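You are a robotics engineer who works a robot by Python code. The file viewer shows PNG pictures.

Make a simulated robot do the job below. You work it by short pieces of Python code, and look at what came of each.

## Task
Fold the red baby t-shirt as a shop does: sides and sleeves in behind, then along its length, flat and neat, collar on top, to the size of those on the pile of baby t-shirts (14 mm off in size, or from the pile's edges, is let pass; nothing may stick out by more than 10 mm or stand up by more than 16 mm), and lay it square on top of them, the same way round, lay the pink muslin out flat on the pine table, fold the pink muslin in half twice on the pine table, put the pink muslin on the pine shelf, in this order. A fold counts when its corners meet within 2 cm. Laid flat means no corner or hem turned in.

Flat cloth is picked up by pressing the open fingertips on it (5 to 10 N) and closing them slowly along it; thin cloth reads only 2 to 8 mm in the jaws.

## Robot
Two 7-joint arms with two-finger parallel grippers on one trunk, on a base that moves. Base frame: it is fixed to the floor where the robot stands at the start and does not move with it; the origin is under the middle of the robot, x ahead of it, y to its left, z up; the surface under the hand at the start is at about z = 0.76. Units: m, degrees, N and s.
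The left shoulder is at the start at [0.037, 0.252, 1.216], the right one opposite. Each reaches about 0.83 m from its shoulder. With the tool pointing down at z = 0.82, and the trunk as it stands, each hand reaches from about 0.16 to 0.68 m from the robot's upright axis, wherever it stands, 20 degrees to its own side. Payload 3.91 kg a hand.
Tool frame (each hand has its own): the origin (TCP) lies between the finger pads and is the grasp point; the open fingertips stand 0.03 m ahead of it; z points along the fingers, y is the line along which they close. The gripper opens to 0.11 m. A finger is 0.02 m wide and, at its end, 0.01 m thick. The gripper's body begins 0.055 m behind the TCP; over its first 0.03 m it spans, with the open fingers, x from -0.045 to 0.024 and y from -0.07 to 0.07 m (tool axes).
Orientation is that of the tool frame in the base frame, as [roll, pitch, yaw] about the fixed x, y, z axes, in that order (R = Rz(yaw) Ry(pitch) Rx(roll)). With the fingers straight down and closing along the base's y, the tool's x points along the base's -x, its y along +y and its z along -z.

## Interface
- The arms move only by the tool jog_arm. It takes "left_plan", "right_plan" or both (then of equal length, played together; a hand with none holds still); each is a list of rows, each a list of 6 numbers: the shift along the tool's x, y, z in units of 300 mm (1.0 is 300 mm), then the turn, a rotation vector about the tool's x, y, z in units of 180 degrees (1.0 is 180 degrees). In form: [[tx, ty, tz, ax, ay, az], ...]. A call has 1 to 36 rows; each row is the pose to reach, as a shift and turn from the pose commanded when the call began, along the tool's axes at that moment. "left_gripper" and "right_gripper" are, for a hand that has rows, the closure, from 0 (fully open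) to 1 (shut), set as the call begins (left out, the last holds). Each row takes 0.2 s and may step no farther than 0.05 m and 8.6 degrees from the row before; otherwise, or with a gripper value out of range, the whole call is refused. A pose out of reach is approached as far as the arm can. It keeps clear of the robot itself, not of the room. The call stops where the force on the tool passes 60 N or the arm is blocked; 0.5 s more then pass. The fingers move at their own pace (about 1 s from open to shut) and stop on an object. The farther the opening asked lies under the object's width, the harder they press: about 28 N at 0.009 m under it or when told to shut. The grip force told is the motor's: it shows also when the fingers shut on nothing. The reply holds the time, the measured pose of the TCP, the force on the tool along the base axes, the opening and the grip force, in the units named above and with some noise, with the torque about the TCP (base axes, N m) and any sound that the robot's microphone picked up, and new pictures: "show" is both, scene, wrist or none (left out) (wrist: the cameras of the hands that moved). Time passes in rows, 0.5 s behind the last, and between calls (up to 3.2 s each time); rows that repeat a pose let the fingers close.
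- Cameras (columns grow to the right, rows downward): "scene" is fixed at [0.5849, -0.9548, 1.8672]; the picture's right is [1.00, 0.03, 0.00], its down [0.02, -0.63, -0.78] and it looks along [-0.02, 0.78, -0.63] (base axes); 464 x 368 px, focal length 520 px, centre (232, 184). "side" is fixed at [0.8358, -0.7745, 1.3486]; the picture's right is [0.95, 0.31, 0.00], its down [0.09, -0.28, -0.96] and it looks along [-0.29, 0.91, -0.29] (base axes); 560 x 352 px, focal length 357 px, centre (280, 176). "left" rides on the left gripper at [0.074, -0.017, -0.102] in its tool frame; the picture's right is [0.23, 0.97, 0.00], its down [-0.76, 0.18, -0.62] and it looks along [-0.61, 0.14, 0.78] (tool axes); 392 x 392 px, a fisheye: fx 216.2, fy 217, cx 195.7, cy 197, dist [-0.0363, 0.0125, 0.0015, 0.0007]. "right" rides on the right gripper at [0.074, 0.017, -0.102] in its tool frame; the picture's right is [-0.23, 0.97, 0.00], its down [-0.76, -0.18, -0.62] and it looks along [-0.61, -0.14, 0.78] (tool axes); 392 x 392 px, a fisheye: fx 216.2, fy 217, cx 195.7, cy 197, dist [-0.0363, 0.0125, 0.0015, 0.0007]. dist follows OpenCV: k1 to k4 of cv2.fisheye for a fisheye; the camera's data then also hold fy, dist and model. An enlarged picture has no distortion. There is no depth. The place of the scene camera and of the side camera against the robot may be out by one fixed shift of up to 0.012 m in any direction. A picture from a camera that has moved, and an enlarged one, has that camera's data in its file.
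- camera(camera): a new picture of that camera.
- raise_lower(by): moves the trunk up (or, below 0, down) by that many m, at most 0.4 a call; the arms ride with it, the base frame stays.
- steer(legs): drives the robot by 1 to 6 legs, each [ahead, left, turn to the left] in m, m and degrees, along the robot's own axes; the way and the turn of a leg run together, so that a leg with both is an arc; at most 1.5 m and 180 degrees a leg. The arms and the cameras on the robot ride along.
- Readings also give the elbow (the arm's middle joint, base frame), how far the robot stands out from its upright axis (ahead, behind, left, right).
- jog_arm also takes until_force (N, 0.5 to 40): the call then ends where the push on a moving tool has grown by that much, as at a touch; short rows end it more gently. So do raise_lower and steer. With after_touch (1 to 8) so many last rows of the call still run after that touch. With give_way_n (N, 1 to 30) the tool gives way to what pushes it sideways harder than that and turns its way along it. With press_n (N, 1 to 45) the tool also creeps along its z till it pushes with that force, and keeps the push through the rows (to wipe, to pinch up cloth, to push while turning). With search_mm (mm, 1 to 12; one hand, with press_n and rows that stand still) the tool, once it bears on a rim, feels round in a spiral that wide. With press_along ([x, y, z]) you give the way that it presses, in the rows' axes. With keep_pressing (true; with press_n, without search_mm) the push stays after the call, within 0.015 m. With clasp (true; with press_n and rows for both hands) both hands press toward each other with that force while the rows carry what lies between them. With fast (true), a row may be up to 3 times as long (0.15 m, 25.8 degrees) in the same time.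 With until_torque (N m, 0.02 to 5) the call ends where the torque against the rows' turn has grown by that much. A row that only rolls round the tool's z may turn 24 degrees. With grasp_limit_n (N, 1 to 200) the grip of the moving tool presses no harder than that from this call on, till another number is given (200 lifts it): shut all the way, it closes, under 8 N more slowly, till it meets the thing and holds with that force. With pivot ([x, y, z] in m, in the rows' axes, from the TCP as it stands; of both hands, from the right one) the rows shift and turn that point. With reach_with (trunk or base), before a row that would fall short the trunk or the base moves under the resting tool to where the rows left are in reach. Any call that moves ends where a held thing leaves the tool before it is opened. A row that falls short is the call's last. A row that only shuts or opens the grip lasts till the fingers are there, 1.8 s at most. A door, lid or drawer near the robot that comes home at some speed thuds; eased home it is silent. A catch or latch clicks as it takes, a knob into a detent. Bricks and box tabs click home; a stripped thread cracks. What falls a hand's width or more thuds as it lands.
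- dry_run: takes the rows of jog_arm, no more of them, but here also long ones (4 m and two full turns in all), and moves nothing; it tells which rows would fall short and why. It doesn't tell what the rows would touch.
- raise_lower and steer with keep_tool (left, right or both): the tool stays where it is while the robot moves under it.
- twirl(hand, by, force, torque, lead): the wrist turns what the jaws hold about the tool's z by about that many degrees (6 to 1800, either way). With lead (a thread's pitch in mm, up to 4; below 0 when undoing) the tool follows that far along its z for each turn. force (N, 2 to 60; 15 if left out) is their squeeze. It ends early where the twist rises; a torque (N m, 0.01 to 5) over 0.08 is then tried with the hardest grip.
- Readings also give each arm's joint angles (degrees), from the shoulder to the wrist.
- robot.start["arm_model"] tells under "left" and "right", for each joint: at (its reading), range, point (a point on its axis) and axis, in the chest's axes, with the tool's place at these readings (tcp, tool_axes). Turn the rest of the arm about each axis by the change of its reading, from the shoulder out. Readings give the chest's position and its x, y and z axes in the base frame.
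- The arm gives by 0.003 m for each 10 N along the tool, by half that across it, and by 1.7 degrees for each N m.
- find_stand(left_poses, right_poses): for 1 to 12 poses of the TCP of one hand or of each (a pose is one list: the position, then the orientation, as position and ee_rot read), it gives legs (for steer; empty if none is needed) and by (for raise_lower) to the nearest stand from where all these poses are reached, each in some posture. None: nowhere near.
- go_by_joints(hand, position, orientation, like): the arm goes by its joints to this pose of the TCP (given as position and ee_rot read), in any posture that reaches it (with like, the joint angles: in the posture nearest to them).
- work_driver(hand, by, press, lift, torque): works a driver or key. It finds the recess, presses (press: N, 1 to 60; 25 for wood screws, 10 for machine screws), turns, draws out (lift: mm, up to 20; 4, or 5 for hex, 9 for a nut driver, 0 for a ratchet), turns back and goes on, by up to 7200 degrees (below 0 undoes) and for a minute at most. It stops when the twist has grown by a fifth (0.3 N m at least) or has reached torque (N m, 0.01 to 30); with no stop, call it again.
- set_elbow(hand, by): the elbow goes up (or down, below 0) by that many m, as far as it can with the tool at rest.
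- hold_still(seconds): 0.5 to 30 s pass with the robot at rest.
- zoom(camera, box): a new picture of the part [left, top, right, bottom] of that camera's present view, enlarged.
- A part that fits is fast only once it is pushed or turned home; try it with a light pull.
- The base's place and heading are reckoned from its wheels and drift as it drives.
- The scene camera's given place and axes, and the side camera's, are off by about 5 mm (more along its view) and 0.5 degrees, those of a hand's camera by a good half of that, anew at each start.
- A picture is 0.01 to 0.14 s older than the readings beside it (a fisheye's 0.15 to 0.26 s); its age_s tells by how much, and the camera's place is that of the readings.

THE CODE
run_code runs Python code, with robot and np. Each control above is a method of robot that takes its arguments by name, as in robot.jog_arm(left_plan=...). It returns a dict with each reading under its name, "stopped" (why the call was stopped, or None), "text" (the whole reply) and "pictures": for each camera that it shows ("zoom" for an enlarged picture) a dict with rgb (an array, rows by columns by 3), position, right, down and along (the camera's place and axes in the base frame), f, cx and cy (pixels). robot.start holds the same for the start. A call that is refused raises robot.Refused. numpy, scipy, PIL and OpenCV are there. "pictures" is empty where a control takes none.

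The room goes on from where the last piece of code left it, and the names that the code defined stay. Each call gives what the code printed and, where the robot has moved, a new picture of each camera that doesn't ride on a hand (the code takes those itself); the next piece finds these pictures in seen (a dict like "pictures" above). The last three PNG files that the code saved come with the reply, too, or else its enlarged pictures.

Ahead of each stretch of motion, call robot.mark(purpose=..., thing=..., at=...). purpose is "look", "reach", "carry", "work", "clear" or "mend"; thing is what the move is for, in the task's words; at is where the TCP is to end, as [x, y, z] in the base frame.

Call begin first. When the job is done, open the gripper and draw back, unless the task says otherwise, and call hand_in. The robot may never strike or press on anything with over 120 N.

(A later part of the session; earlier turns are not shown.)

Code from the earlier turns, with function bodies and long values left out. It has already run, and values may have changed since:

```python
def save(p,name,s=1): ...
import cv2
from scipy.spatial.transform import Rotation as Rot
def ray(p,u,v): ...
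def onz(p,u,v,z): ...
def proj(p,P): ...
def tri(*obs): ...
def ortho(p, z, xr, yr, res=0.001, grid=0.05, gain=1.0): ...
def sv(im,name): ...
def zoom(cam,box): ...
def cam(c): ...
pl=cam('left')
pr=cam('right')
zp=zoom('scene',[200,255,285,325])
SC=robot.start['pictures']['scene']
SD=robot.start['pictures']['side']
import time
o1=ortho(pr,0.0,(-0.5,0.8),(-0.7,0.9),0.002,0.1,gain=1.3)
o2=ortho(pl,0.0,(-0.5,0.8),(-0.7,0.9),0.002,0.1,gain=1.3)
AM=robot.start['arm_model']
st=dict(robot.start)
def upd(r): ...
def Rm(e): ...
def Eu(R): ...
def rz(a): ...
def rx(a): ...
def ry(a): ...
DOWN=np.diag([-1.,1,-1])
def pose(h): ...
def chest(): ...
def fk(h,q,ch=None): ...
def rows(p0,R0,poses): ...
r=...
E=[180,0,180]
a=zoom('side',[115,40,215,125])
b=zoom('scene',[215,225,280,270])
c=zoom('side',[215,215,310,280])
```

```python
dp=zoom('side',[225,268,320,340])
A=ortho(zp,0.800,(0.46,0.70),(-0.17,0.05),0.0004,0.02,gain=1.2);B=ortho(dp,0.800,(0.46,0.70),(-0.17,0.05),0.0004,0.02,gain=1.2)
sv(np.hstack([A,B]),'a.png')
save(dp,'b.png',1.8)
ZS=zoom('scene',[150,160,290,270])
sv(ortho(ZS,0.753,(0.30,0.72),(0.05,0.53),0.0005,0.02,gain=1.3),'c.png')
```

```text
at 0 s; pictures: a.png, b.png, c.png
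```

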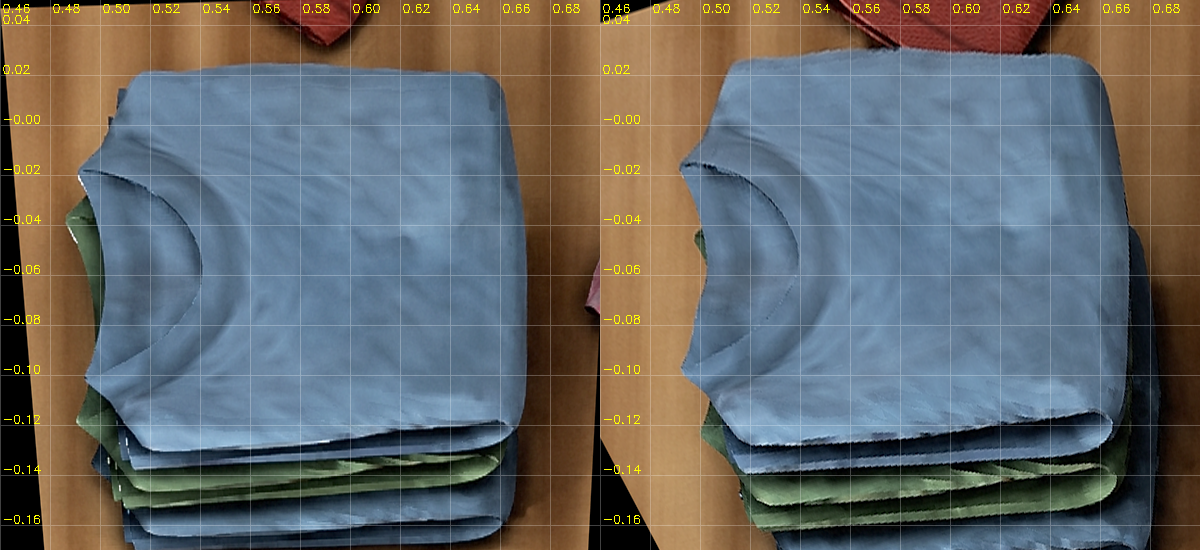

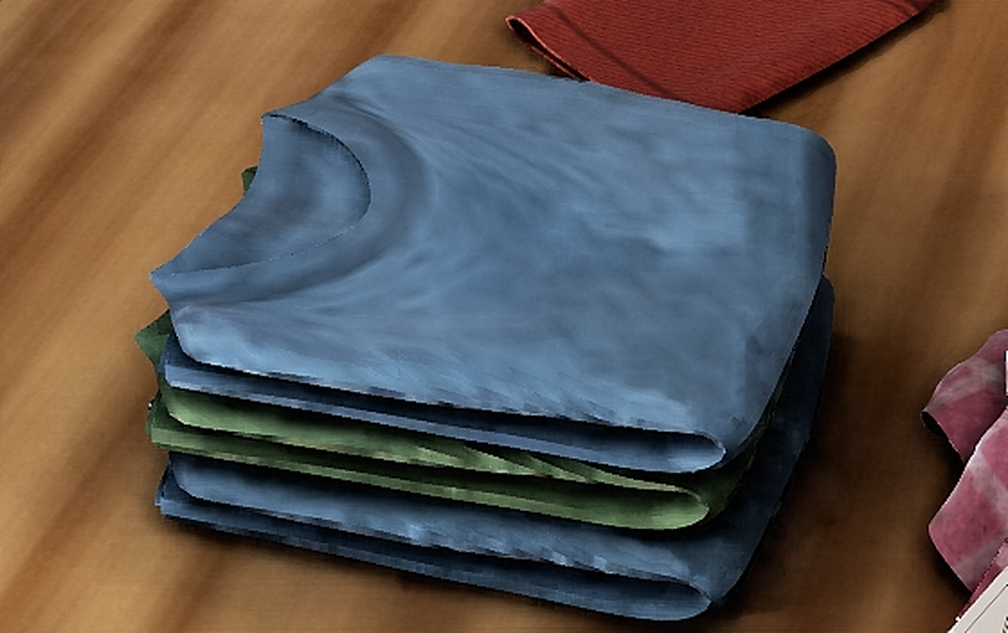

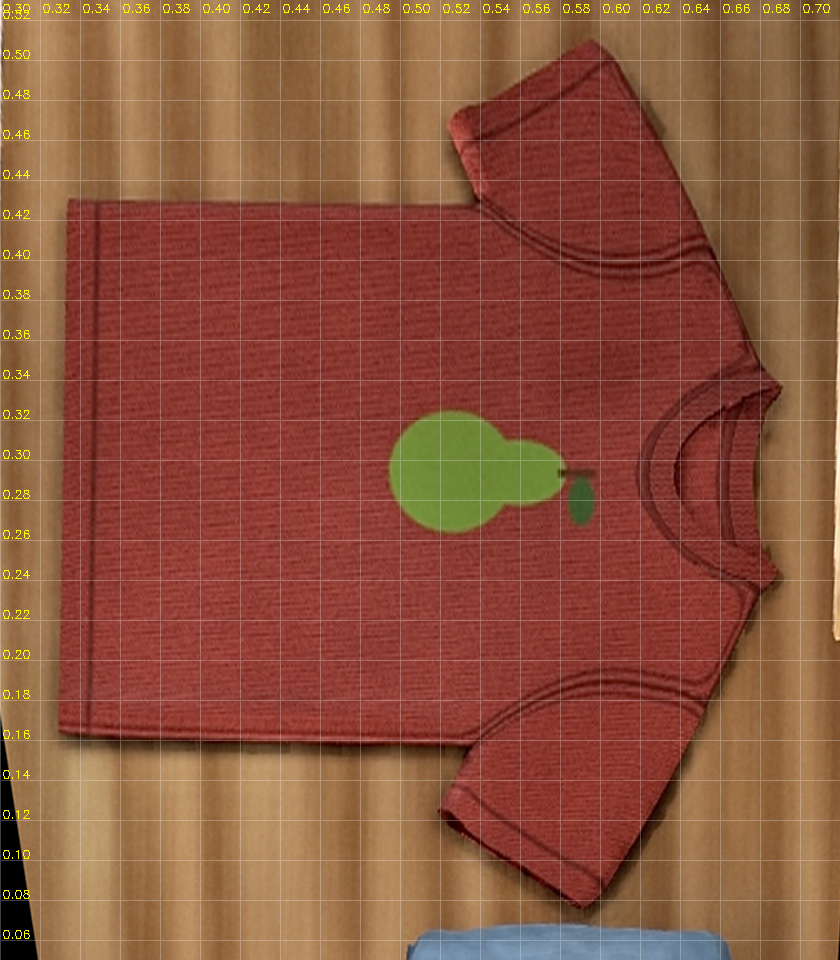

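```python
from scipy.optimize import least_squares
def P6(p,R): return [float(x) for x in p]+[float(x) for x in Eu(R)]
TL=rx(20)@DOWN  # fingers point down and toward +y
print(TL[:,2])
Lp=[P6((0.355,0.373,0.785),DOWN),P6((0.32,0.40,1.08),TL),P6((0.335,0.11,0.80),TL),P6((0.33,0.31,0.785),DOWN)]
Rp=[P6((0.645,0.367,0.785),DOWN),P6((0.61,0.40,1.08),TL),P6((0.625,0.11,0.80),TL),P6((0.575,0.39,0.785),DOWN)]
print(robot.find_stand(left_poses=Lp,right_poses=Rp)['text'])
print(robot.find_stand(left_poses=Lp[:1],right_poses=Rp[:1])['text'])
print(robot.find_stand(right_poses=Lp,left_poses=Rp)['text'])
print(robot.find_stand(right_poses=Lp[:1],left_poses=Rp[:1])['text'])
def chest_at(x,y,hd,dz=0):
    cR=np.array(robot.start['chest axes']).T
    return np.array([x,y,0])+rz(hd)@np.array([0.0177,0,1.2215+dz]), rz(hd)@cR
def ik(h,p,R,q0,ch=None,w=1e-3):
    lo,hi=np.array(AM[h]['range']).T
    def f(q):
        a,b,_=fk(h,q,ch)
        return np.r_[(a-p)*10,Rot.from_matrix(b@R.T).as_rotvec(),w*np.radians(q-q0)]
    s=least_squares(f,np.clip(q0,lo+1.1,hi-1.1),bounds=(lo+1,hi-1))
    a,b,pts=fk(h,s.x,ch)
    return s.x,np.linalg.norm(a-p),pts
def interp(keys,step=0.04,ang=7.5):
    out=[]
    for (p0,R0),(p1,R1) in zip(keys[:-1],keys[1:]):
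        p0=np.array(p0,float);p1=np.array(p1,float); rv=Rot.from_matrix(R1@R0.T).as_rotvec()
        n=max(1,int(np.ceil(max(np.linalg.norm(p1-p0)/step,np.degrees(np.linalg.norm(rv))/ang))))
        for i in range(1,n+1): out.append((p0+(p1-p0)*i/n,Rot.from_rotvec(rv*i/n).as_matrix()@R0))
    return out
def sim(h,keys,q,ch):
    q=np.array(q,float); p,R,_=fk(h,q,ch); cur=(p,R)
    for k in keys:
        my=-9
        for p,R in interp([cur,k]):
            q,e,pts=ik(h,p,R,q,ch); my=max(my,pts[3][1])
        cur=k; print(h,np.round(k[0],3),'err %.3f'%e,'q',q.round(0),'elbow',pts[3].round(3),'maxy %.3f'%my)
    return q
ch=chest_at(0.08,0.03,45)
sim('left',[(np.array(k[:3]),Rm(k[3:])) for k in Lp],st['left_joint angles'],ch)
sim('right',[(np.array(k[:3]),Rm(k[3:])) for k in Rp],st['right_joint angles'],ch)
```

```text
[ 0.          0.34202014 -0.93969262]
legs: None
by: None
legs: [[0.15, 0.15, 0.0], [0.0, 0.0, 30.0]]
by: -0.2
legs: None
by: None
legs: [[0.15, 0.225, 0.0]]
by: -0.1
left [0.355 0.373 0.785] err 0.000 q [  95.   13. -117.   86. -101.   60. -146.] elbow [0.12  0.495 1.133] maxy 0.551
left [0.32 0.4  1.08] err 0.000 q [ 130.   21. -107.  112.  -88.   88. -137.] elbow [0.077 0.51  1.331] maxy 0.518
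left [0.335 0.11  0.8  ] err 0.000 q [  82.  -22. -116.   86. -120.   93. -107.] elbow [0.22  0.315 1.075] maxy 0.502
left [0.33  0.31  0.785] err 0.000 q [  88.   14. -110.   96. -113.   69. -135.] elbow [0.109 0.488 1.097] maxy 0.488
right [0.645 0.367 0.785] err 0.003 q [  86.   -3.  -97.   11.  -88.   65. -120.] elbow [0.468 0.127 1.091] maxy 0.127
right [0.61 0.4  1.08] err 0.017 q [ 113.   -9. -146.    3.  -21.   95. -126.] elbow [0.469 0.156 1.224] maxy 0.156
right [0.625 0.11  0.8  ] err 0.045 q [  78.   19. -146.    3.   -2.  101. -167.] elbow [0.539 0.003 1.039] maxy 0.151
right [0.575 0.39  0.785] err 0.001 q [  86.  -13. -146.    3.  -40.   68. -119.] elbow [0.422 0.148 1.075] maxy 0.148
at 0 s; pictures: scene, side
```

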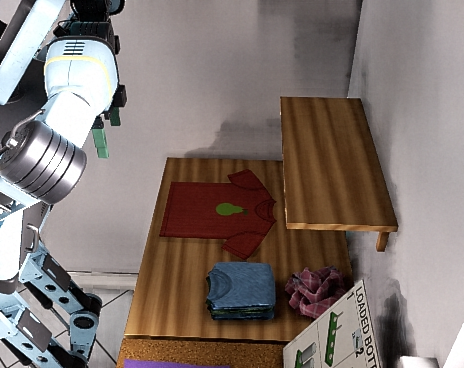

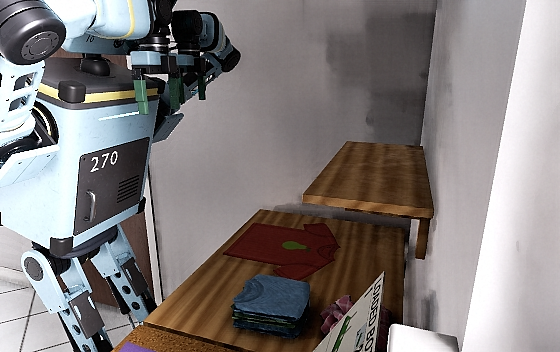

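```python
def base(): 
    b=st['robot x, y, heading']; return np.array([b[0],b[1],0.]),b[2]
def virt(p,R,stand):
    # pose in world for robot at stand -> equivalent pose for robot where it is now
    b,hd=base(); M=rz(hd)@rz(stand[2]).T
    return b+M@(np.array(p,float)-np.array([stand[0],stand[1],0])), M@R
def dry(L=None,R=None,stand=None):
    kw={}
    for h,K in (('left',L),('right',R)):
        if K is not None:
            if stand is not None: K=[virt(p,r,stand) for p,r in K]
            kw[h+'_plan']=rows(*pose(h),K)
    return robot.dry_run(**kw)['text']
import re
def short(t): 
    t=t.replace('; with reach_with the robot looks for a place from which the rows are in reach','').replace(' hand would fall short','').replace('\n',' || ')
    return t
LK=[((0.355,0.373,0.785),DOWN),((0.32,0.40,1.08),TL),((0.335,0.11,0.80),TL)]
RK=[((0.645,0.367,0.785),DOWN),((0.61,0.40,1.08),TL),((0.625,0.11,0.80),TL)]
for stand in [(0.08,0.03,45),(0.1,0.08,40),(0.1,0.1,30),(0.12,0.12,30),(0.1,0.13,25),(0.1,0.15,20)]:
    t0=time.time()
    print(stand,short(dry(LK,RK,stand)),round(time.time()-t0,1))
```

```text
(0.08, 0.03, 45) left: row 3 (row 3: the arm would meet the robot's body; short by 0.01 m and 0.0 degrees; another posture of the arm reaches the last pose) || right: row 1 (row 1: the arm is stretched; short by 0.015 m and 1.0 degrees; another posture of the arm reaches the last pose) 0.6
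(0.1, 0.08, 40) left: row 1, 2, 3 (row 1: the arm would meet the robot's body; short by 0.456 m and 34.0 degrees; no clear posture reaches the last pose from here; it does with the base -0.1 m ahead and 0.0 to the left; it does with the tool turned by [-12.0, 10.0, 0.0] degrees about the base axes) 0.7
(0.1, 0.1, 30) left: row 1, 2, 3 (row 1: the arm would meet the robot's body; short by 0.446 m and 26.0 degrees; another posture of the arm reaches the last pose) || right: row 1 (row 1: the arm is stretched; short by 0.014 m and 1.0 degrees; another posture of the arm reaches the last pose) 1.2
(0.12, 0.12, 30) left: row 1, 2, 3 (row 1: the arm would meet the robot's body; short by 0.446 m and 26.0 degrees; no clear posture reaches the last pose from here; it does with the base -0.1 m ahead and 0.0 to the left; it does with the tool turned by [-13.0, 7.0, 0.0] degrees about the base axes) 0.7
(0.1, 0.13, 25) left: row 1, 2, 3 (row 1: the arm would meet the robot's body; short by 0.445 m and 21.0 degrees; no clear posture reaches the last pose from here; it does with the base -0.1 m ahead and 0.0 to the left; it does with the tool turned by [-14.0, 6.0, 0.0] degrees about the base axes) || right: row 1 (row 1: the arm is stretched; short by 0.013 m and 0.0 degrees; another posture of the arm reaches the last pose) 1.3
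(0.1, 0.15, 20) left: row 1, 2, 3 (row 1: the arm would meet the robot's body; short by 0.441 m and 17.0 degrees; no clear posture reaches the last pose from here; it does with the base -0.1 m ahead and 0.0 to the left; it does with the tool turned by [-14.0, 5.0, 0.0] degrees about the base axes) || right: row 1 (row 1: the arm is stretched; short by 0.023 m and 1.0 degrees; another posture of the arm reaches the last pose) 0.9
at 0 s; pictures: scene, side
```

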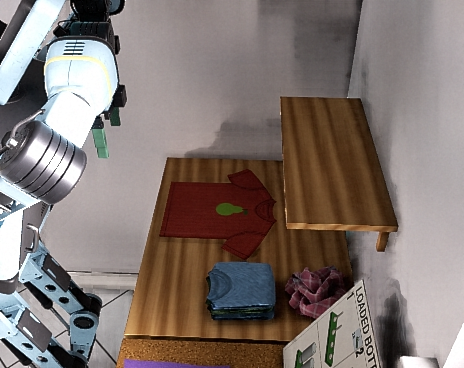

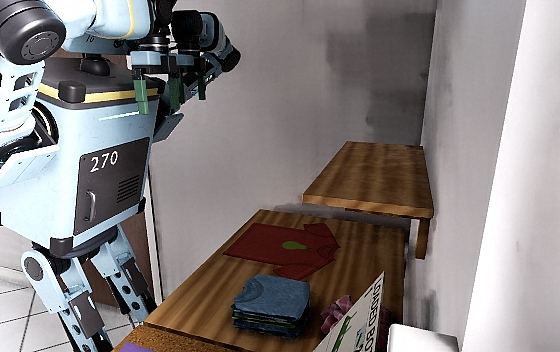

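```python
def fromrobot(p,R,stand): return np.array([stand[0],stand[1],0])+rz(stand[2])@np.array(p), rz(stand[2])@R
def test(stand,LK,RK):
    L=[fromrobot((0.40,0.15,1.1),DOWN,stand)]+LK; R=[fromrobot((0.45,-0.15,1.1),DOWN,stand)]+RK
    return short(dry(L,R,stand))
for yf in (0.12,0.17):
  LK=[((0.355,0.373,0.785),DOWN),((0.33,0.40,1.08),TL),((0.345,yf,0.80),TL)]
  RK=[((0.64,0.367,0.785),DOWN),((0.615,0.40,1.08),TL),((0.63,yf,0.80),TL)]
  for stand in [(0.09,0.04,45),(0.07,0.08,45),(0.05,0.1,45),(0.1,0.08,40),(0.08,0.11,35),(0.1,0.12,30),(0.1,0.15,25)]:
    print(yf,stand,test(stand,LK,RK))
```

```text
0.12 (0.09, 0.04, 45) left: row 4 (row 4: the arm would meet the robot's body; short by 0.012 m and 0.0 degrees; another posture of the arm reaches the last pose)
0.12 (0.07, 0.08, 45) left: row 4 (row 4: the arm would meet the robot's body; short by 0.073 m and 0.0 degrees; no clear posture reaches the last pose from here; it does with the base -0.071 m ahead and -0.071 to the left; it does with the tool turned by [-11.0, 11.0, 0.0] degrees about the base axes)
0.12 (0.05, 0.1, 45) left: row 4 (row 4: the arm would meet the robot's body; short by 0.122 m and 0.0 degrees; no clear posture reaches the last pose from here; it does with the base -0.071 m ahead and -0.071 to the left; it does with the tool turned by [-21.0, 21.0, 0.0] degrees about the base axes)
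0.12 (0.1, 0.08, 40) left: row 4 (row 4: the arm would meet the robot's body; short by 0.025 m and 0.0 degrees; no clear posture reaches the last pose from here; it does with the base -0.1 m ahead and 0.0 to the left; it does with the tool turned by [-12.0, 10.0, 0.0] degrees about the base axes)
0.12 (0.08, 0.11, 35) left: row 4 (row 4: the arm would meet the robot's body; short by 0.05 m and 0.0 degrees; no clear posture reaches the last pose from here; it does with the base -0.071 m ahead and -0.071 to the left; it does with the tool turned by [-12.0, 9.0, 0.0] degrees about the base axes)
0.12 (0.1, 0.12, 30) left: row 4 (row 4: the arm would meet the robot's body; short by 0.025 m and 0.0 degrees; no clear posture reaches the last pose from here; it does with the base -0.1 m ahead and 0.0 to the left; it does with the tool turned by [-13.0, 7.0, 0.0] degrees about the base axes)
0.12 (0.1, 0.15, 25) left: row 4 (row 4: the arm would meet the robot's body; short by 0.046 m and 0.0 degrees; no clear posture reaches the last pose from here; it does with the base -0.071 m ahead and -0.071 to the left; it does with the tool turned by [-14.0, 6.0, 0.0] degrees about the base axes)
0.17 (0.09, 0.04, 45) every row is in reach
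0.17 (0.07, 0.08, 45) left: row 4 (row 4: the arm would meet the robot's body; short by 0.011 m and 0.0 degrees; another posture of the arm reaches the last pose)
0.17 (0.05, 0.1, 45) left: row 4 (row 4: the arm would meet the robot's body; short by 0.057 m and 0.0 degrees; no clear posture reaches the last pose from here; it does with the base -0.071 m ahead and -0.071 to the left; it does with the tool turned by [-11.0, 11.0, 0.0] degrees about the base axes)
0.17 (0.1, 0.08, 40) every row is in reach
0.17 (0.08, 0.11, 35) every row is in reach
0.17 (0.1, 0.12, 30) every row is in reach
0.17 (0.1, 0.15, 25) every row is in reach
at 0 s; pictures: scene, side
```

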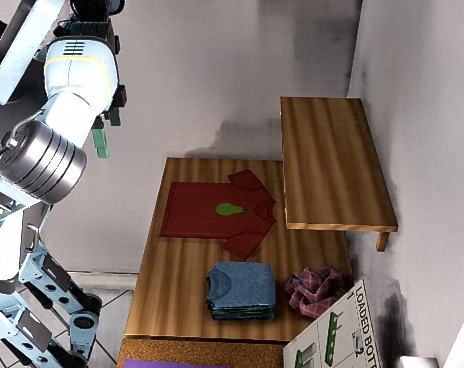

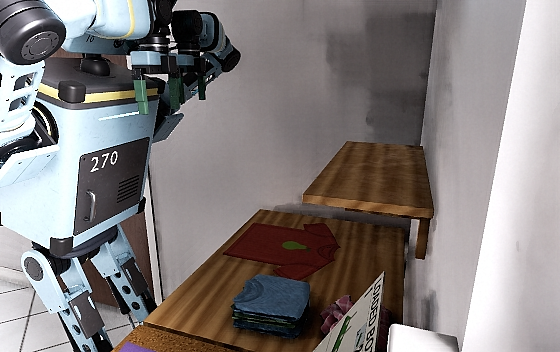

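```python
from scipy.interpolate import PchipInterpolator, CubicSpline
HS=('left','right')
cmd={h:pose(h) for h in HS}
def clo(w): return float(np.clip(1-w/0.11,0,1))
def show(r=None):
    for h in HS:
        print(h,st[h+'_position'],st[h+'_ee_rot'],'F',st[h+'_contact_force'],'w',st[h+'_gripper_width'],'g',st[h+'_grip_force'],'elb',st[h+'_elbow'],'q',st[h+'_joint angles'])
    print('t',st['clock'],'base',st['robot x, y, heading'],'chest',st['chest position'],'out',st['stands out'],'stopped',st['stopped'])
    if r is not None:
        ex=[l for l in r['text'].split('\n') if not l.startswith(('left_','right_','clock','trunk travel','robot x','stands out','chest'))]
        if ex: print('\n'.join(ex))
def path(K,v=0.035,w=6.5,nmin=2,ease=True):
    # K: dict hand -> list of key poses (same count), start pose included
    hs=list(K); n=len(K[hs[0]]); d=[0.]
    for i in range(1,n):
        d.append(d[-1]+max(1e-3,max(max(np.linalg.norm(np.array(K[h][i][0])-np.array(K[h][i-1][0]))/v,np.degrees(Rot.from_matrix(K[h][i][1]@K[h][i-1][1].T).magnitude())/w) for h in hs)))
    d=np.array(d); N=max(nmin,int(np.ceil(d[-1]+(2 if ease else 0))))
    while True:
        sp=np.ones(N)
        if ease and N>=4: sp[0]=sp[-1]=0.35; sp[1]=sp[-2]=0.75
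        s=np.cumsum(sp)/sp.sum()*d[-1]; s[-1]=d[-1]; out={}; ok=True
        for h in hs:
            P=PchipInterpolator(d,np.array([k[0] for k in K[h]],float))(s)
            R0=K[h][0][1]
            RV=PchipInterpolator(d,np.array([Rot.from_matrix(k[1]@R0.T).as_rotvec() for k in K[h]]))(s)
            out[h]=[(P[i],Rot.from_rotvec(RV[i]).as_matrix()@R0) for i in range(N)]
            q=[K[h][0]]+out[h]
            for a,b in zip(q[:-1],q[1:]):
                if np.linalg.norm(np.array(a[0])-b[0])>0.049 or np.degrees(Rot.from_matrix(a[1]@b[1].T).magnitude())>8.4: ok=False
        if ok: return out
        N+=1
def sync(hs=HS):
    for h in hs: cmd[h]=pose(h)
def move(L=None,R=None,v=0.035,w=6.5,gl=None,gr=None,check=True,only=False,hold=0,nmin=2,ease=True,quiet=False,**kw):
    K={h:[cmd[h]]+[(np.array(p,float),r) for p,r in k] for h,k in (('left',L),('right',R)) if k is not None}
    out=path(K,v,w,nmin,ease)
    for h in out: out[h]+= [out[h][-1]]*hold
    N=len(next(iter(out.values())))
    if check or only:
        idx=np.unique(np.linspace(0,N-1,min(N,36)).round().astype(int))
        t=robot.dry_run(**{h+'_plan':rows(*cmd[h],[out[h][i] for i in idx]) for h in out})['text']
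        if only or 'every row' not in t:
            print('DRY',N,short(t)); return None
    nch=int(np.ceil(N/36)); r=None
    for c in np.array_split(np.arange(N),nch):
        a=dict(kw)
        for h in out: a[h+'_plan']=rows(*cmd[h],[out[h][i] for i in c])
        if gl is not None: a['left_gripper']=clo(gl)
        if gr is not None: a['right_gripper']=clo(gr)
        r=upd(robot.jog_arm(**a))
        for h in out:
            tgt=out[h][c[-1]]
            if r['stopped'] or 'press_n' in kw or np.linalg.norm(tgt[0]-pose(h)[0])>0.008: cmd[h]=pose(h)
            else: cmd[h]=tgt
        if r['stopped']: break
    if not quiet: show(r)
    return r
def mark(p,t,at): robot.mark(purpose=p,thing=t,at=[float(x) for x in at])
mark('reach','red baby t-shirt',(0.355,0.373,0.79))
r=move(L=[((0.38,0.16,1.14),rz(-15)@DOWN),((0.43,0.075,0.90),rz(-45)@DOWN)],R=[((0.42,-0.13,1.15),rz(-15)@DOWN),((0.47,-0.17,0.90),rz(-45)@DOWN)],gl=0.055,gr=0.055,v=0.04)
```

```text
left [0.4294, 0.0751, 0.8999] [180.0, -0.2, 135.1] F [-0.1, 0.2, 0.2] w 0.0553 g 0.1 elb [0.3541, 0.3551, 1.1931] q [104.8, 22.9, -109.1, 102.1, -96.5, 71.2, -144.2]
right [0.4701, -0.1702, 0.9001] [-179.9, -0.1, 135.2] F [-0.1, 0.0, 0.2] w 0.0553 g 0.1 elb [0.327, -0.417, 1.207] q [107.7, 34.4, -112.6, 99.7, -93.3, 68.0, -69.3]
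t 3.4 base [-0.0005, 0.0032, 0.3] chest [0.0176, 0.0, 1.2216] out [0.53, 0.28, 0.42, 0.49] stopped None
left joints allow a turn about the tool's z of: [20.0, -320.0]
right joints allow a turn about the tool's z of: [240.0, -100.0]
at 3 s; pictures: scene, side
```

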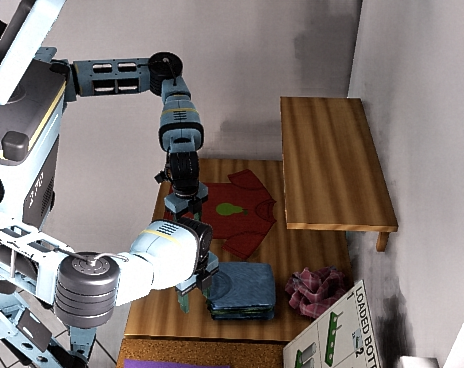

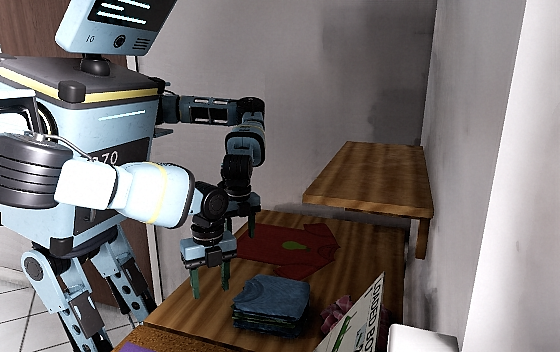

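```python
def tipcorners(h):
    p,R=pose(h); w=st[h+'_gripper_width']/2
    return [np.array([p+R@np.array([x,s*y,0.03]) for x,y in ((-.01,w),(.01,w),(.01,w+.01),(-.01,w+.01))]) for s in (1,-1)]
def overlay(p,polys,s=2,col=(255,255,0),gain=1.3):
    im=cv2.resize(np.asarray(p['rgb']).astype('uint8'),None,fx=s,fy=s,interpolation=cv2.INTER_CUBIC)
    im=np.ascontiguousarray((255*(im/255.)**(1/gain)).astype('uint8'))
    for P in polys:
        uv=proj(p,P)*s
        cv2.polylines(im,[np.round(uv*16).astype(np.int32)],True,col,1,cv2.LINE_AA,4)
    return im
def zat(c,P,half):
    p=SC if c=='scene' else SD
    u,v=proj(p,P); H,W=p['rgb'].shape[:2]; hv=half*H/W
    u=np.clip(u,half,W-half); v=np.clip(v,hv,H-hv)
    return zoom(c,[u-half,v-hv,u+half,v+hv])
cal={}
for h in HS:
    for c in ('scene','side'):
        cal[h,c]=zat(c,pose(h)[0]-[0,0,0.01],40 if c=='scene' else 47)
sv(np.hstack([overlay(cal[h,'scene'],tipcorners(h),1.6) for h in HS]),'a.png')
sv(np.hstack([overlay(cal[h,'side'],tipcorners(h),1.4) for h in HS]),'b.png')
def swivel(h,dzs):
    q0=np.array(st[h+'_joint angles']); p,R,pts=fk(h,q0); lo,hi=np.array(AM[h]['range']).T; q=q0.copy()
    for dz in dzs:
        def f(q):
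            a,b,t=fk(h,q); return np.r_[(a-p)*10,Rot.from_matrix(b@R.T).as_rotvec(),t[3][2]-pts[3][2]-dz]
        q=least_squares(f,q,bounds=(lo,hi)).x; e=fk(h,q)[2][3]
        print(h,dz,q.round(0),e.round(3),'world',fromrobot(e,DOWN,(0.1,0.02,45))[0].round(3))
swivel('left',[-.03,-.06,-.09,-.12,-.15,-.18]);swivel('right',[-.03,-.06,-.09,-.12,-.15,-.18])
```

```text
left -0.03 [  99.   24. -101.  102. -101.   77. -145.] [0.348 0.363 1.163] world [0.089 0.522 1.163]
left -0.06 [  92.   25.  -94.  102. -105.   84. -147.] [0.34  0.367 1.133] world [0.081 0.519 1.133]
left -0.09 [  86.   25.  -85.  102. -110.   90. -149.] [0.33  0.366 1.103] world [0.074 0.512 1.103]
left -0.12 [  79.   24.  -77.  102. -115.   96. -151.] [0.318 0.362 1.073] world [0.069 0.501 1.073]
left -0.15 [  72.   22.  -69.  102. -120.  102. -154.] [0.305 0.353 1.043] world [0.066 0.485 1.043]
left -0.18 [  66.   19.  -60.  102. -127.  108. -159.] [0.288 0.338 1.013] world [0.065 0.463 1.013]
right -0.03 [ 101.   36. -103.  100.  -98.   74.  -70.] [ 0.32  -0.425  1.177] world [ 0.627 -0.054  1.177]
right -0.06 [  93.   37.  -93.  100. -103.   81.  -71.] [ 0.312 -0.429  1.147] world [ 0.624 -0.063  1.147]
right -0.09 [  86.   37.  -83.  100. -107.   87.  -73.] [ 0.303 -0.428  1.117] world [ 0.617 -0.068  1.117]
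right -0.12 [  79.   36.  -74.  100. -112.   93.  -75.] [ 0.294 -0.423  1.087] world [ 0.607 -0.071  1.087]
right -0.15 [  72.   33.  -64.  100. -118.   99.  -78.] [ 0.283 -0.413  1.057] world [ 0.592 -0.072  1.057]
right -0.18 [  65.   30.  -54.  100. -124.  105.  -82.] [ 0.271 -0.397  1.027] world [ 0.573 -0.069  1.027]
at 3 s; pictures: a.png, b.png
```

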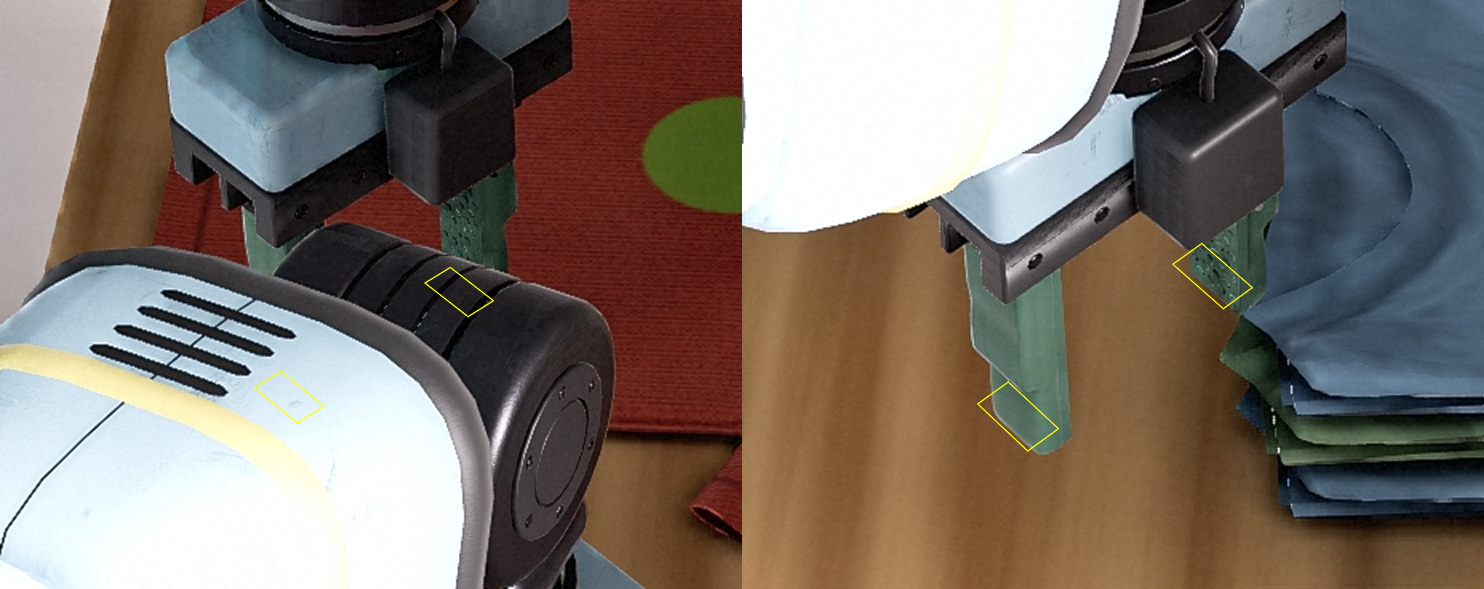

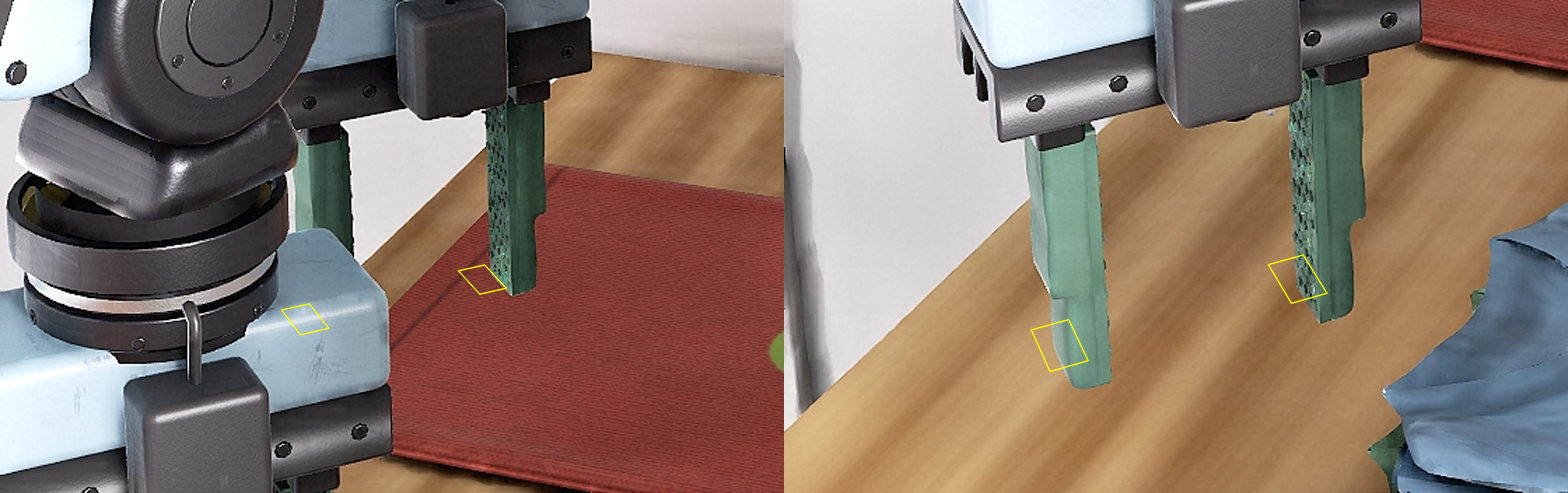

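```python
def elbow_circle(h,p,R,stand,dz=0):
    cp,cR=chest_at(*stand,dz); S=cp+cR@np.array(AM[h]['point'][1]); W=np.array(p)-0.19*R[:,2]
    d=np.linalg.norm(W-S); u=(W-S)/d; a=(d*d+0.334**2-0.309**2)/(2*d); rr=np.sqrt(max(0,0.334**2-a*a)); C=S+a*u
    return d,C[1]+rr*np.sqrt(1-u[1]**2),C[0]+rr*np.sqrt(1-u[0]**2)
yf=0.15
LK=[((0.35,0.368,0.785),DOWN),((0.33,0.39,1.08),TL),((0.34,0.27,0.93),TL),((0.345,yf,0.80),TL),((0.34,0.34,0.785),DOWN)]
RK=[((0.635,0.362,0.785),DOWN),((0.605,0.39,1.08),TL),((0.61,0.27,0.93),TL),((0.625,yf,0.80),TL),((0.575,0.42,0.785),DOWN)]
for stand in [(0.1,0.02,45),(0.12,0.0,45),(0.12,-0.01,50),(0.13,0.0,42),(0.1,0.0,52),(0.14,0.02,38)]:
    print(stand,'L d/maxy',[tuple(np.round(elbow_circle('left',p,R,stand)[:2],2).tolist()) for p,R in LK],'R d/maxx',[tuple(np.round(elbow_circle('right',p,R,stand)[::2],2).tolist()) for p,R in RK])
    print('   ',short(dry(LK,RK,stand)))
```

```text
(0.1, 0.02, 45) L d/maxy [(0.49, 0.5), (0.4, 0.52), (0.41, 0.46), (0.48, 0.35), (0.47, 0.5)] R d/maxx [(0.64, 0.49), (0.55, 0.6), (0.47, 0.64), (0.45, 0.64), (0.66, 0.44)]
    right: row 5 (row 5: the arm is stretched; short by 0.02 m and 1.0 degrees; the last pose is in reach with the trunk moved by -0.15 m)
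(0.12, 0.0, 45) L d/maxy [(0.48, 0.49), (0.38, 0.52), (0.39, 0.46), (0.46, 0.36), (0.46, 0.49)] R d/maxx [(0.65, 0.49), (0.56, 0.61), (0.47, 0.65), (0.45, 0.66), (0.67, 0.45)]
    right: row 1, 5 (row 1: the arm is stretched; short by 0.006 m and 0.0 degrees; the last pose is in reach with the trunk moved by -0.15 m)
(0.12, -0.01, 50) L d/maxy [(0.5, 0.47), (0.41, 0.49), (0.4, 0.44), (0.47, 0.34), (0.48, 0.46)] R d/maxx [(0.63, 0.54), (0.54, 0.63), (0.46, 0.67), (0.44, 0.67), (0.66, 0.46)]
    right: row 5 (row 5: the arm is stretched; short by 0.017 m and 1.0 degrees; the last pose is in reach with the trunk moved by -0.1 m)
(0.13, 0.0, 42) L d/maxy [(0.46, 0.51), (0.36, 0.53), (0.37, 0.47), (0.45, 0.36), (0.44, 0.5)] R d/maxx [(0.65, 0.49), (0.56, 0.61), (0.48, 0.65), (0.45, 0.66), (0.68, 0.45)]
    right: row 1, 5 (row 1: the arm is stretched; short by 0.014 m and 0.0 degrees; the last pose is in reach with the trunk moved by -0.2 m)
(0.1, 0.0, 52) L d/maxy [(0.52, 0.46), (0.43, 0.49), (0.43, 0.43), (0.49, 0.33), (0.51, 0.46)] R d/maxx [(0.63, 0.54), (0.53, 0.62), (0.45, 0.65), (0.44, 0.66), (0.65, 0.45)]
    right: row 5 (row 5: the arm is stretched; short by 0.007 m and 1.0 degrees; the last pose is in reach with the trunk moved by -0.1 m)
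(0.14, 0.02, 38) L d/maxy [(0.43, 0.54), (0.33, 0.56), (0.35, 0.49), (0.44, 0.38), (0.42, 0.53)] R d/maxx [(0.65, 0.49), (0.56, 0.61), (0.47, 0.65), (0.45, 0.66), (0.67, 0.45)]
    right: row 1, 5 (row 1: the arm is stretched; short by 0.01 m and 0.0 degrees; the last pose is in reach with the trunk moved by -0.05 m)
at 3 s; pictures: scene, side
```

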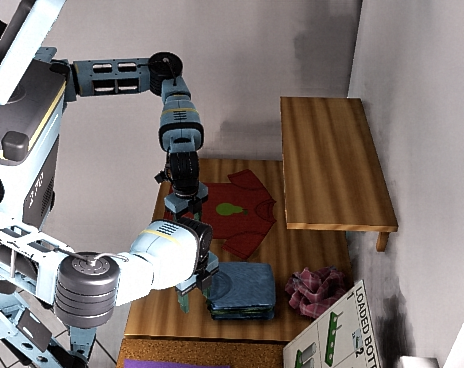

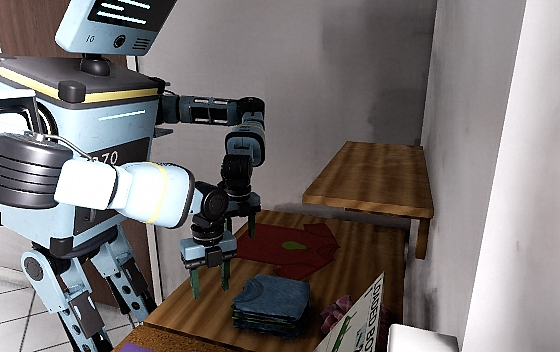

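```python
mark('reach','red baby t-shirt',(0.35,0.368,0.79))
r=upd(robot.set_elbow(hand='left',by=-0.14)); r=upd(robot.set_elbow(hand='right',by=-0.16)); show(r)
stand=(0.085,0.015,52)
ok=True
for h in HS:
    e=np.array(st[h+'_elbow']); W=np.array([np.array([stand[0]*s,stand[1]*s,0])+rz(stand[2]*s)@e for s in np.linspace(0,1,11)])
    print(h,W.max(0).round(3))
    if h=='left' and W[:,1].max()>0.505: ok=False
    if h=='right' and W[:,0].max()>0.59: ok=False
print(ok)
```

```text
left [0.43, 0.075, 0.8997] [179.9, 0.0, 135.1] F [0.0, 0.1, 0.1] w 0.0553 g 0.1 elb [0.31, 0.357, 1.0538] q [74.8, 23.2, -72.1, 102.2, -118.4, 99.4, -153.0]
right [0.4704, -0.1695, 0.9004] [-180.0, -0.1, 135.2] F [-0.1, -0.2, -0.2] w 0.0553 g 0.2 elb [0.2811, -0.4102, 1.0507] q [70.4, 32.8, -61.9, 99.7, -119.1, 100.0, -78.6]
t 6.8 base [-0.0005, 0.0032, 0.3] chest [0.0178, 0.0, 1.2214] out [0.53, 0.28, 0.42, 0.49] stopped None
left [0.31  0.485 1.054]
right [ 0.581 -0.016  1.051]
True
at 7 s; pictures: scene, side
```

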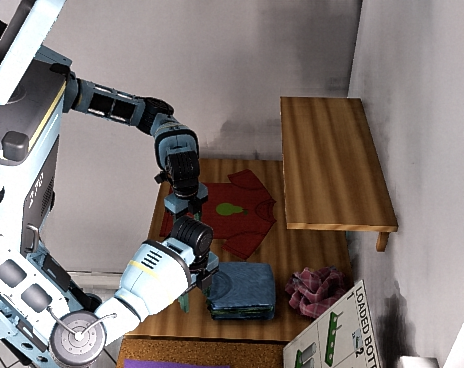

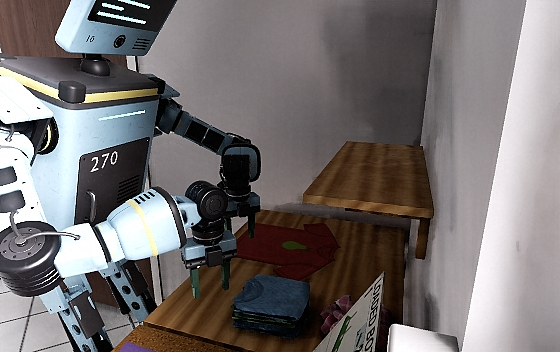

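```python
r=upd(robot.steer(legs=[[0.0845,-0.027,52]])); sync(); show(r)
```

```text
left [0.3406, 0.3427, 0.8999] [179.8, 0.0, 176.3] F [-0.1, 0.2, 0.0] w 0.0553 g 0.0 elb [0.0651, 0.4761, 1.0542] q [74.9, 23.2, -72.1, 102.2, -118.4, 99.4, -153.0]
right [0.5323, 0.1851, 0.9001] [-180.0, -0.1, 176.0] F [0.0, 0.0, -0.1] w 0.0553 g 0.1 elb [0.5481, -0.121, 1.0509] q [70.4, 32.9, -61.9, 99.7, -119.1, 100.0, -78.2]
t 13.5 base [0.065, 0.0022, 41.2] chest [0.0798, 0.0147, 1.2214] out [0.53, 0.28, 0.42, 0.49] stopped stopped in leg 1: the robot was blocked (the scanner: something stands in the base's way); the commanded pose is now the measured one
stops so far: 1
stopped in leg 1: the robot was blocked (the scanner: something stands in the base's way); the commanded pose is now the measured one
at 14 s; pictures: scene, side
```

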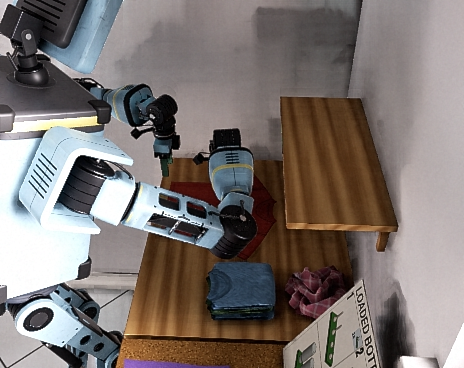

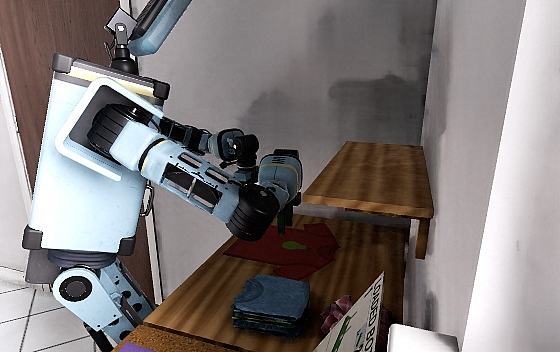

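```python
print(short(dry(L=[((0.35,0.368,0.785),DOWN)],R=[((0.635,0.362,0.785),DOWN)])))
print(robot.find_stand(left_poses=[P6((0.35,0.368,0.785),DOWN)],right_poses=[P6((0.635,0.362,0.785),DOWN)])['text'])
for stand in [(0.065,0.04,41.2),(0.065,0.06,41.2),(0.05,0.04,52),(0.04,0.03,58),(0.03,0.04,62)]:
    print(stand,'L d/maxy',[tuple(np.round(elbow_circle('left',p,R,stand)[:2],2).tolist()) for p,R in LK],'R d/maxx',[tuple(np.round(elbow_circle('right',p,R,stand)[::2],2).tolist()) for p,R in RK])
    print('   ',short(dry(LK,RK,stand)))
a=zoom('scene',[0,220,186,368]); b=zoom('side',[0,200,240,352]); save(a,'a.png',1.6); save(b,'b.png',1.6)
pl=cam('left'); pr=cam('right')
sv(np.hstack([cv2.resize(pl['rgb'],None,fx=2,fy=2,interpolation=cv2.INTER_CUBIC),cv2.resize(pr['rgb'],None,fx=2,fy=2,interpolation=cv2.INTER_CUBIC)]),'c.png')
```

```text
right: row 1 (row 1: the arm is stretched; short by 0.046 m and 1.0 degrees; the last pose is in reach with the trunk moved by -0.1 m)
legs: [[0.075, 0.075, 0.0]]
by: -0.2
(0.065, 0.04, 41.2) L d/maxy [(0.5, 0.51), (0.41, 0.54), (0.43, 0.46), (0.51, 0.35), (0.49, 0.51)] R d/maxx [(0.66, 0.45), (0.57, 0.56), (0.49, 0.59), (0.48, 0.59), (0.67, 0.42)]
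    right: row 1, 5 (row 1: the arm is stretched; short by 0.017 m and 0.0 degrees; the last pose is in reach with the trunk moved by -0.15 m)
(0.065, 0.06, 41.2) L d/maxy [(0.5, 0.52), (0.41, 0.55), (0.43, 0.47), (0.52, 0.35), (0.48, 0.52)] R d/maxx [(0.65, 0.45), (0.55, 0.57), (0.48, 0.59), (0.48, 0.59), (0.66, 0.42)]
    right: row 5 (row 5: the arm is stretched; short by 0.016 m and 1.0 degrees; the last pose is in reach with the trunk moved by -0.1 m)
(0.05, 0.04, 52) L d/maxy [(0.55, 0.46), (0.47, 0.49), (0.48, 0.43), (0.55, 0.32), (0.54, 0.46)] R d/maxx [(0.63, 0.52), (0.53, 0.59), (0.46, 0.61), (0.46, 0.6), (0.64, 0.47)]
    left: row 4 (row 4: the arm would meet the robot's body; short by 0.055 m and 0.0 degrees; another posture of the arm reaches the last pose)
(0.04, 0.03, 58) L d/maxy [(0.58, 0.41), (0.5, 0.46), (0.51, 0.4), (0.56, 0.29), (0.57, 0.42)] R d/maxx [(0.61, 0.54), (0.52, 0.59), (0.45, 0.61), (0.45, 0.61), (0.63, 0.5)]
    left: row 4, 5 (row 4: the arm would meet the robot's body; short by 0.122 m and 0.0 degrees; the last pose is in reach with the trunk moved by -0.1 m)
(0.03, 0.04, 62) L d/maxy [(0.6, 0.39), (0.52, 0.44), (0.53, 0.38), (0.58, 0.27), (0.59, 0.39)] R d/maxx [(0.6, 0.55), (0.5, 0.6), (0.44, 0.6), (0.45, 0.6), (0.61, 0.52)]
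    left: row 3, 4, 5 (row 3: the arm would meet the robot's body; short by 0.024 m and 0.0 degrees; the last pose is in reach with the trunk moved by -0.2 m)
at 14 s; pictures: scene, side, a.png, b.png, c.png
```

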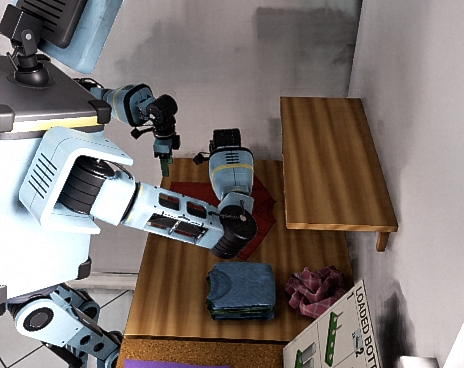

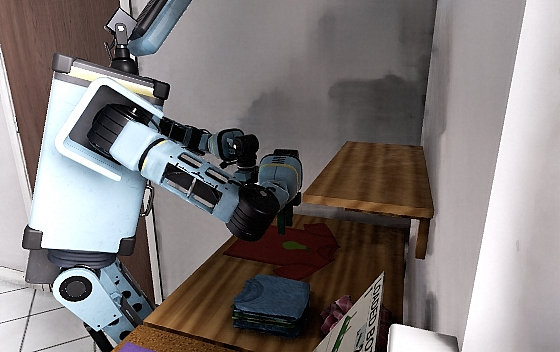

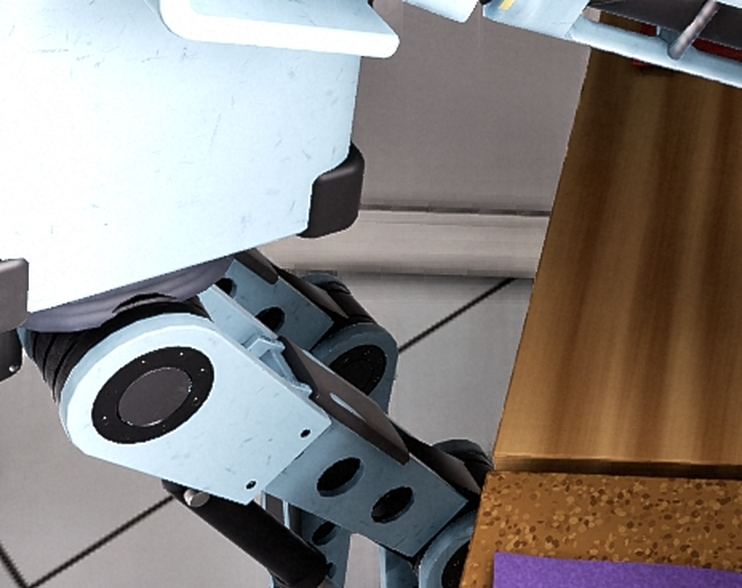

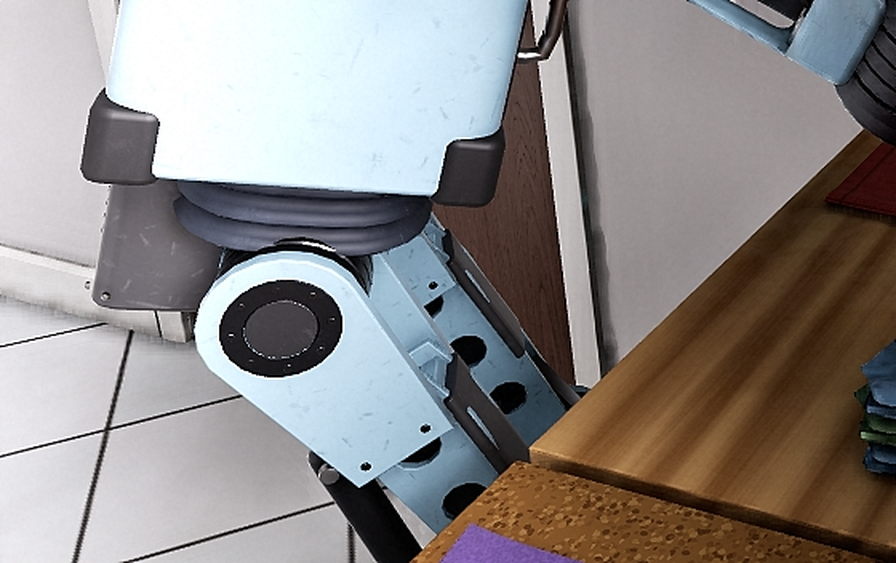

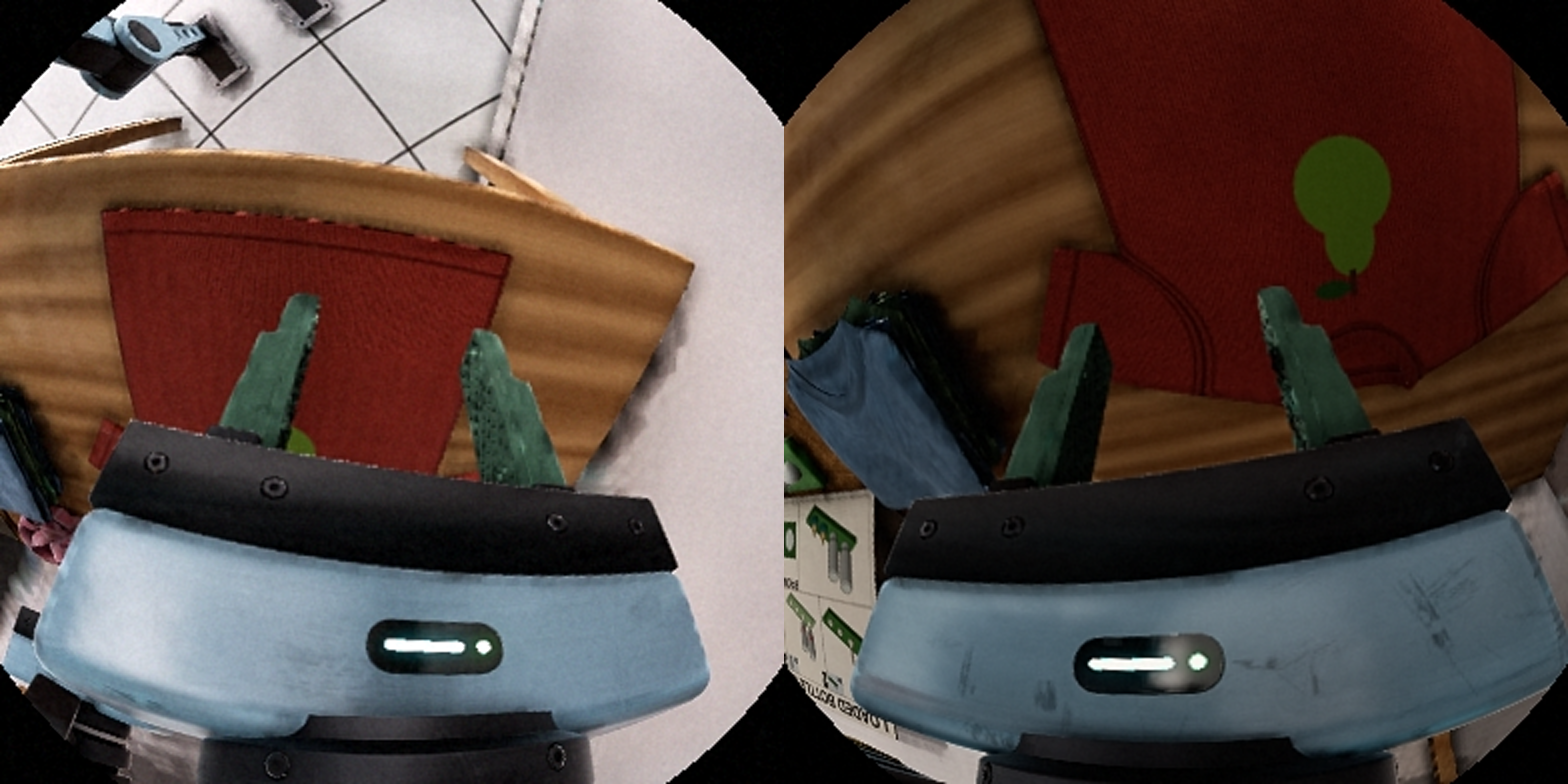

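```python
mark('reach','red baby t-shirt',(0.35,0.368,0.79))
r=upd(robot.raise_lower(by=-0.085)); sync(); show(r); print(st['chest axes'],st['trunk travel left (down, up)'])
print(short(dry(LK,RK)))
```

```text
left [0.3407, 0.3432, 0.8153] [179.9, 0.0, 176.2] F [0.0, 0.0, 0.0] w 0.0553 g 0.1 elb [0.0861, 0.5159, 0.997] q [94.0, 26.5, -82.5, 109.2, -111.6, 93.6, -144.4]
right [0.5326, 0.1853, 0.8161] [-179.9, -0.2, 176.0] F [0.1, 0.1, -0.2] w 0.0553 g 0.1 elb [0.5832, -0.1179, 0.976] q [85.0, 37.2, -67.9, 107.3, -114.4, 97.9, -71.5]
t 15.2 base [0.065, 0.0022, 41.2] chest [0.1037, 0.0358, 1.1305] out [0.53, 0.3, 0.44, 0.5] stopped None
stops so far: 1
[[0.6633, 0.5811, -0.4716], [-0.659, 0.7522, -0.0001], [0.3547, 0.3108, 0.8818]] [-0.385, 0.129]
right: row 5 (row 5: the arm is stretched; short by 0.007 m and 0.0 degrees; the last pose is in reach with the trunk moved by -0.05 m)
at 15 s; pictures: scene, side
```

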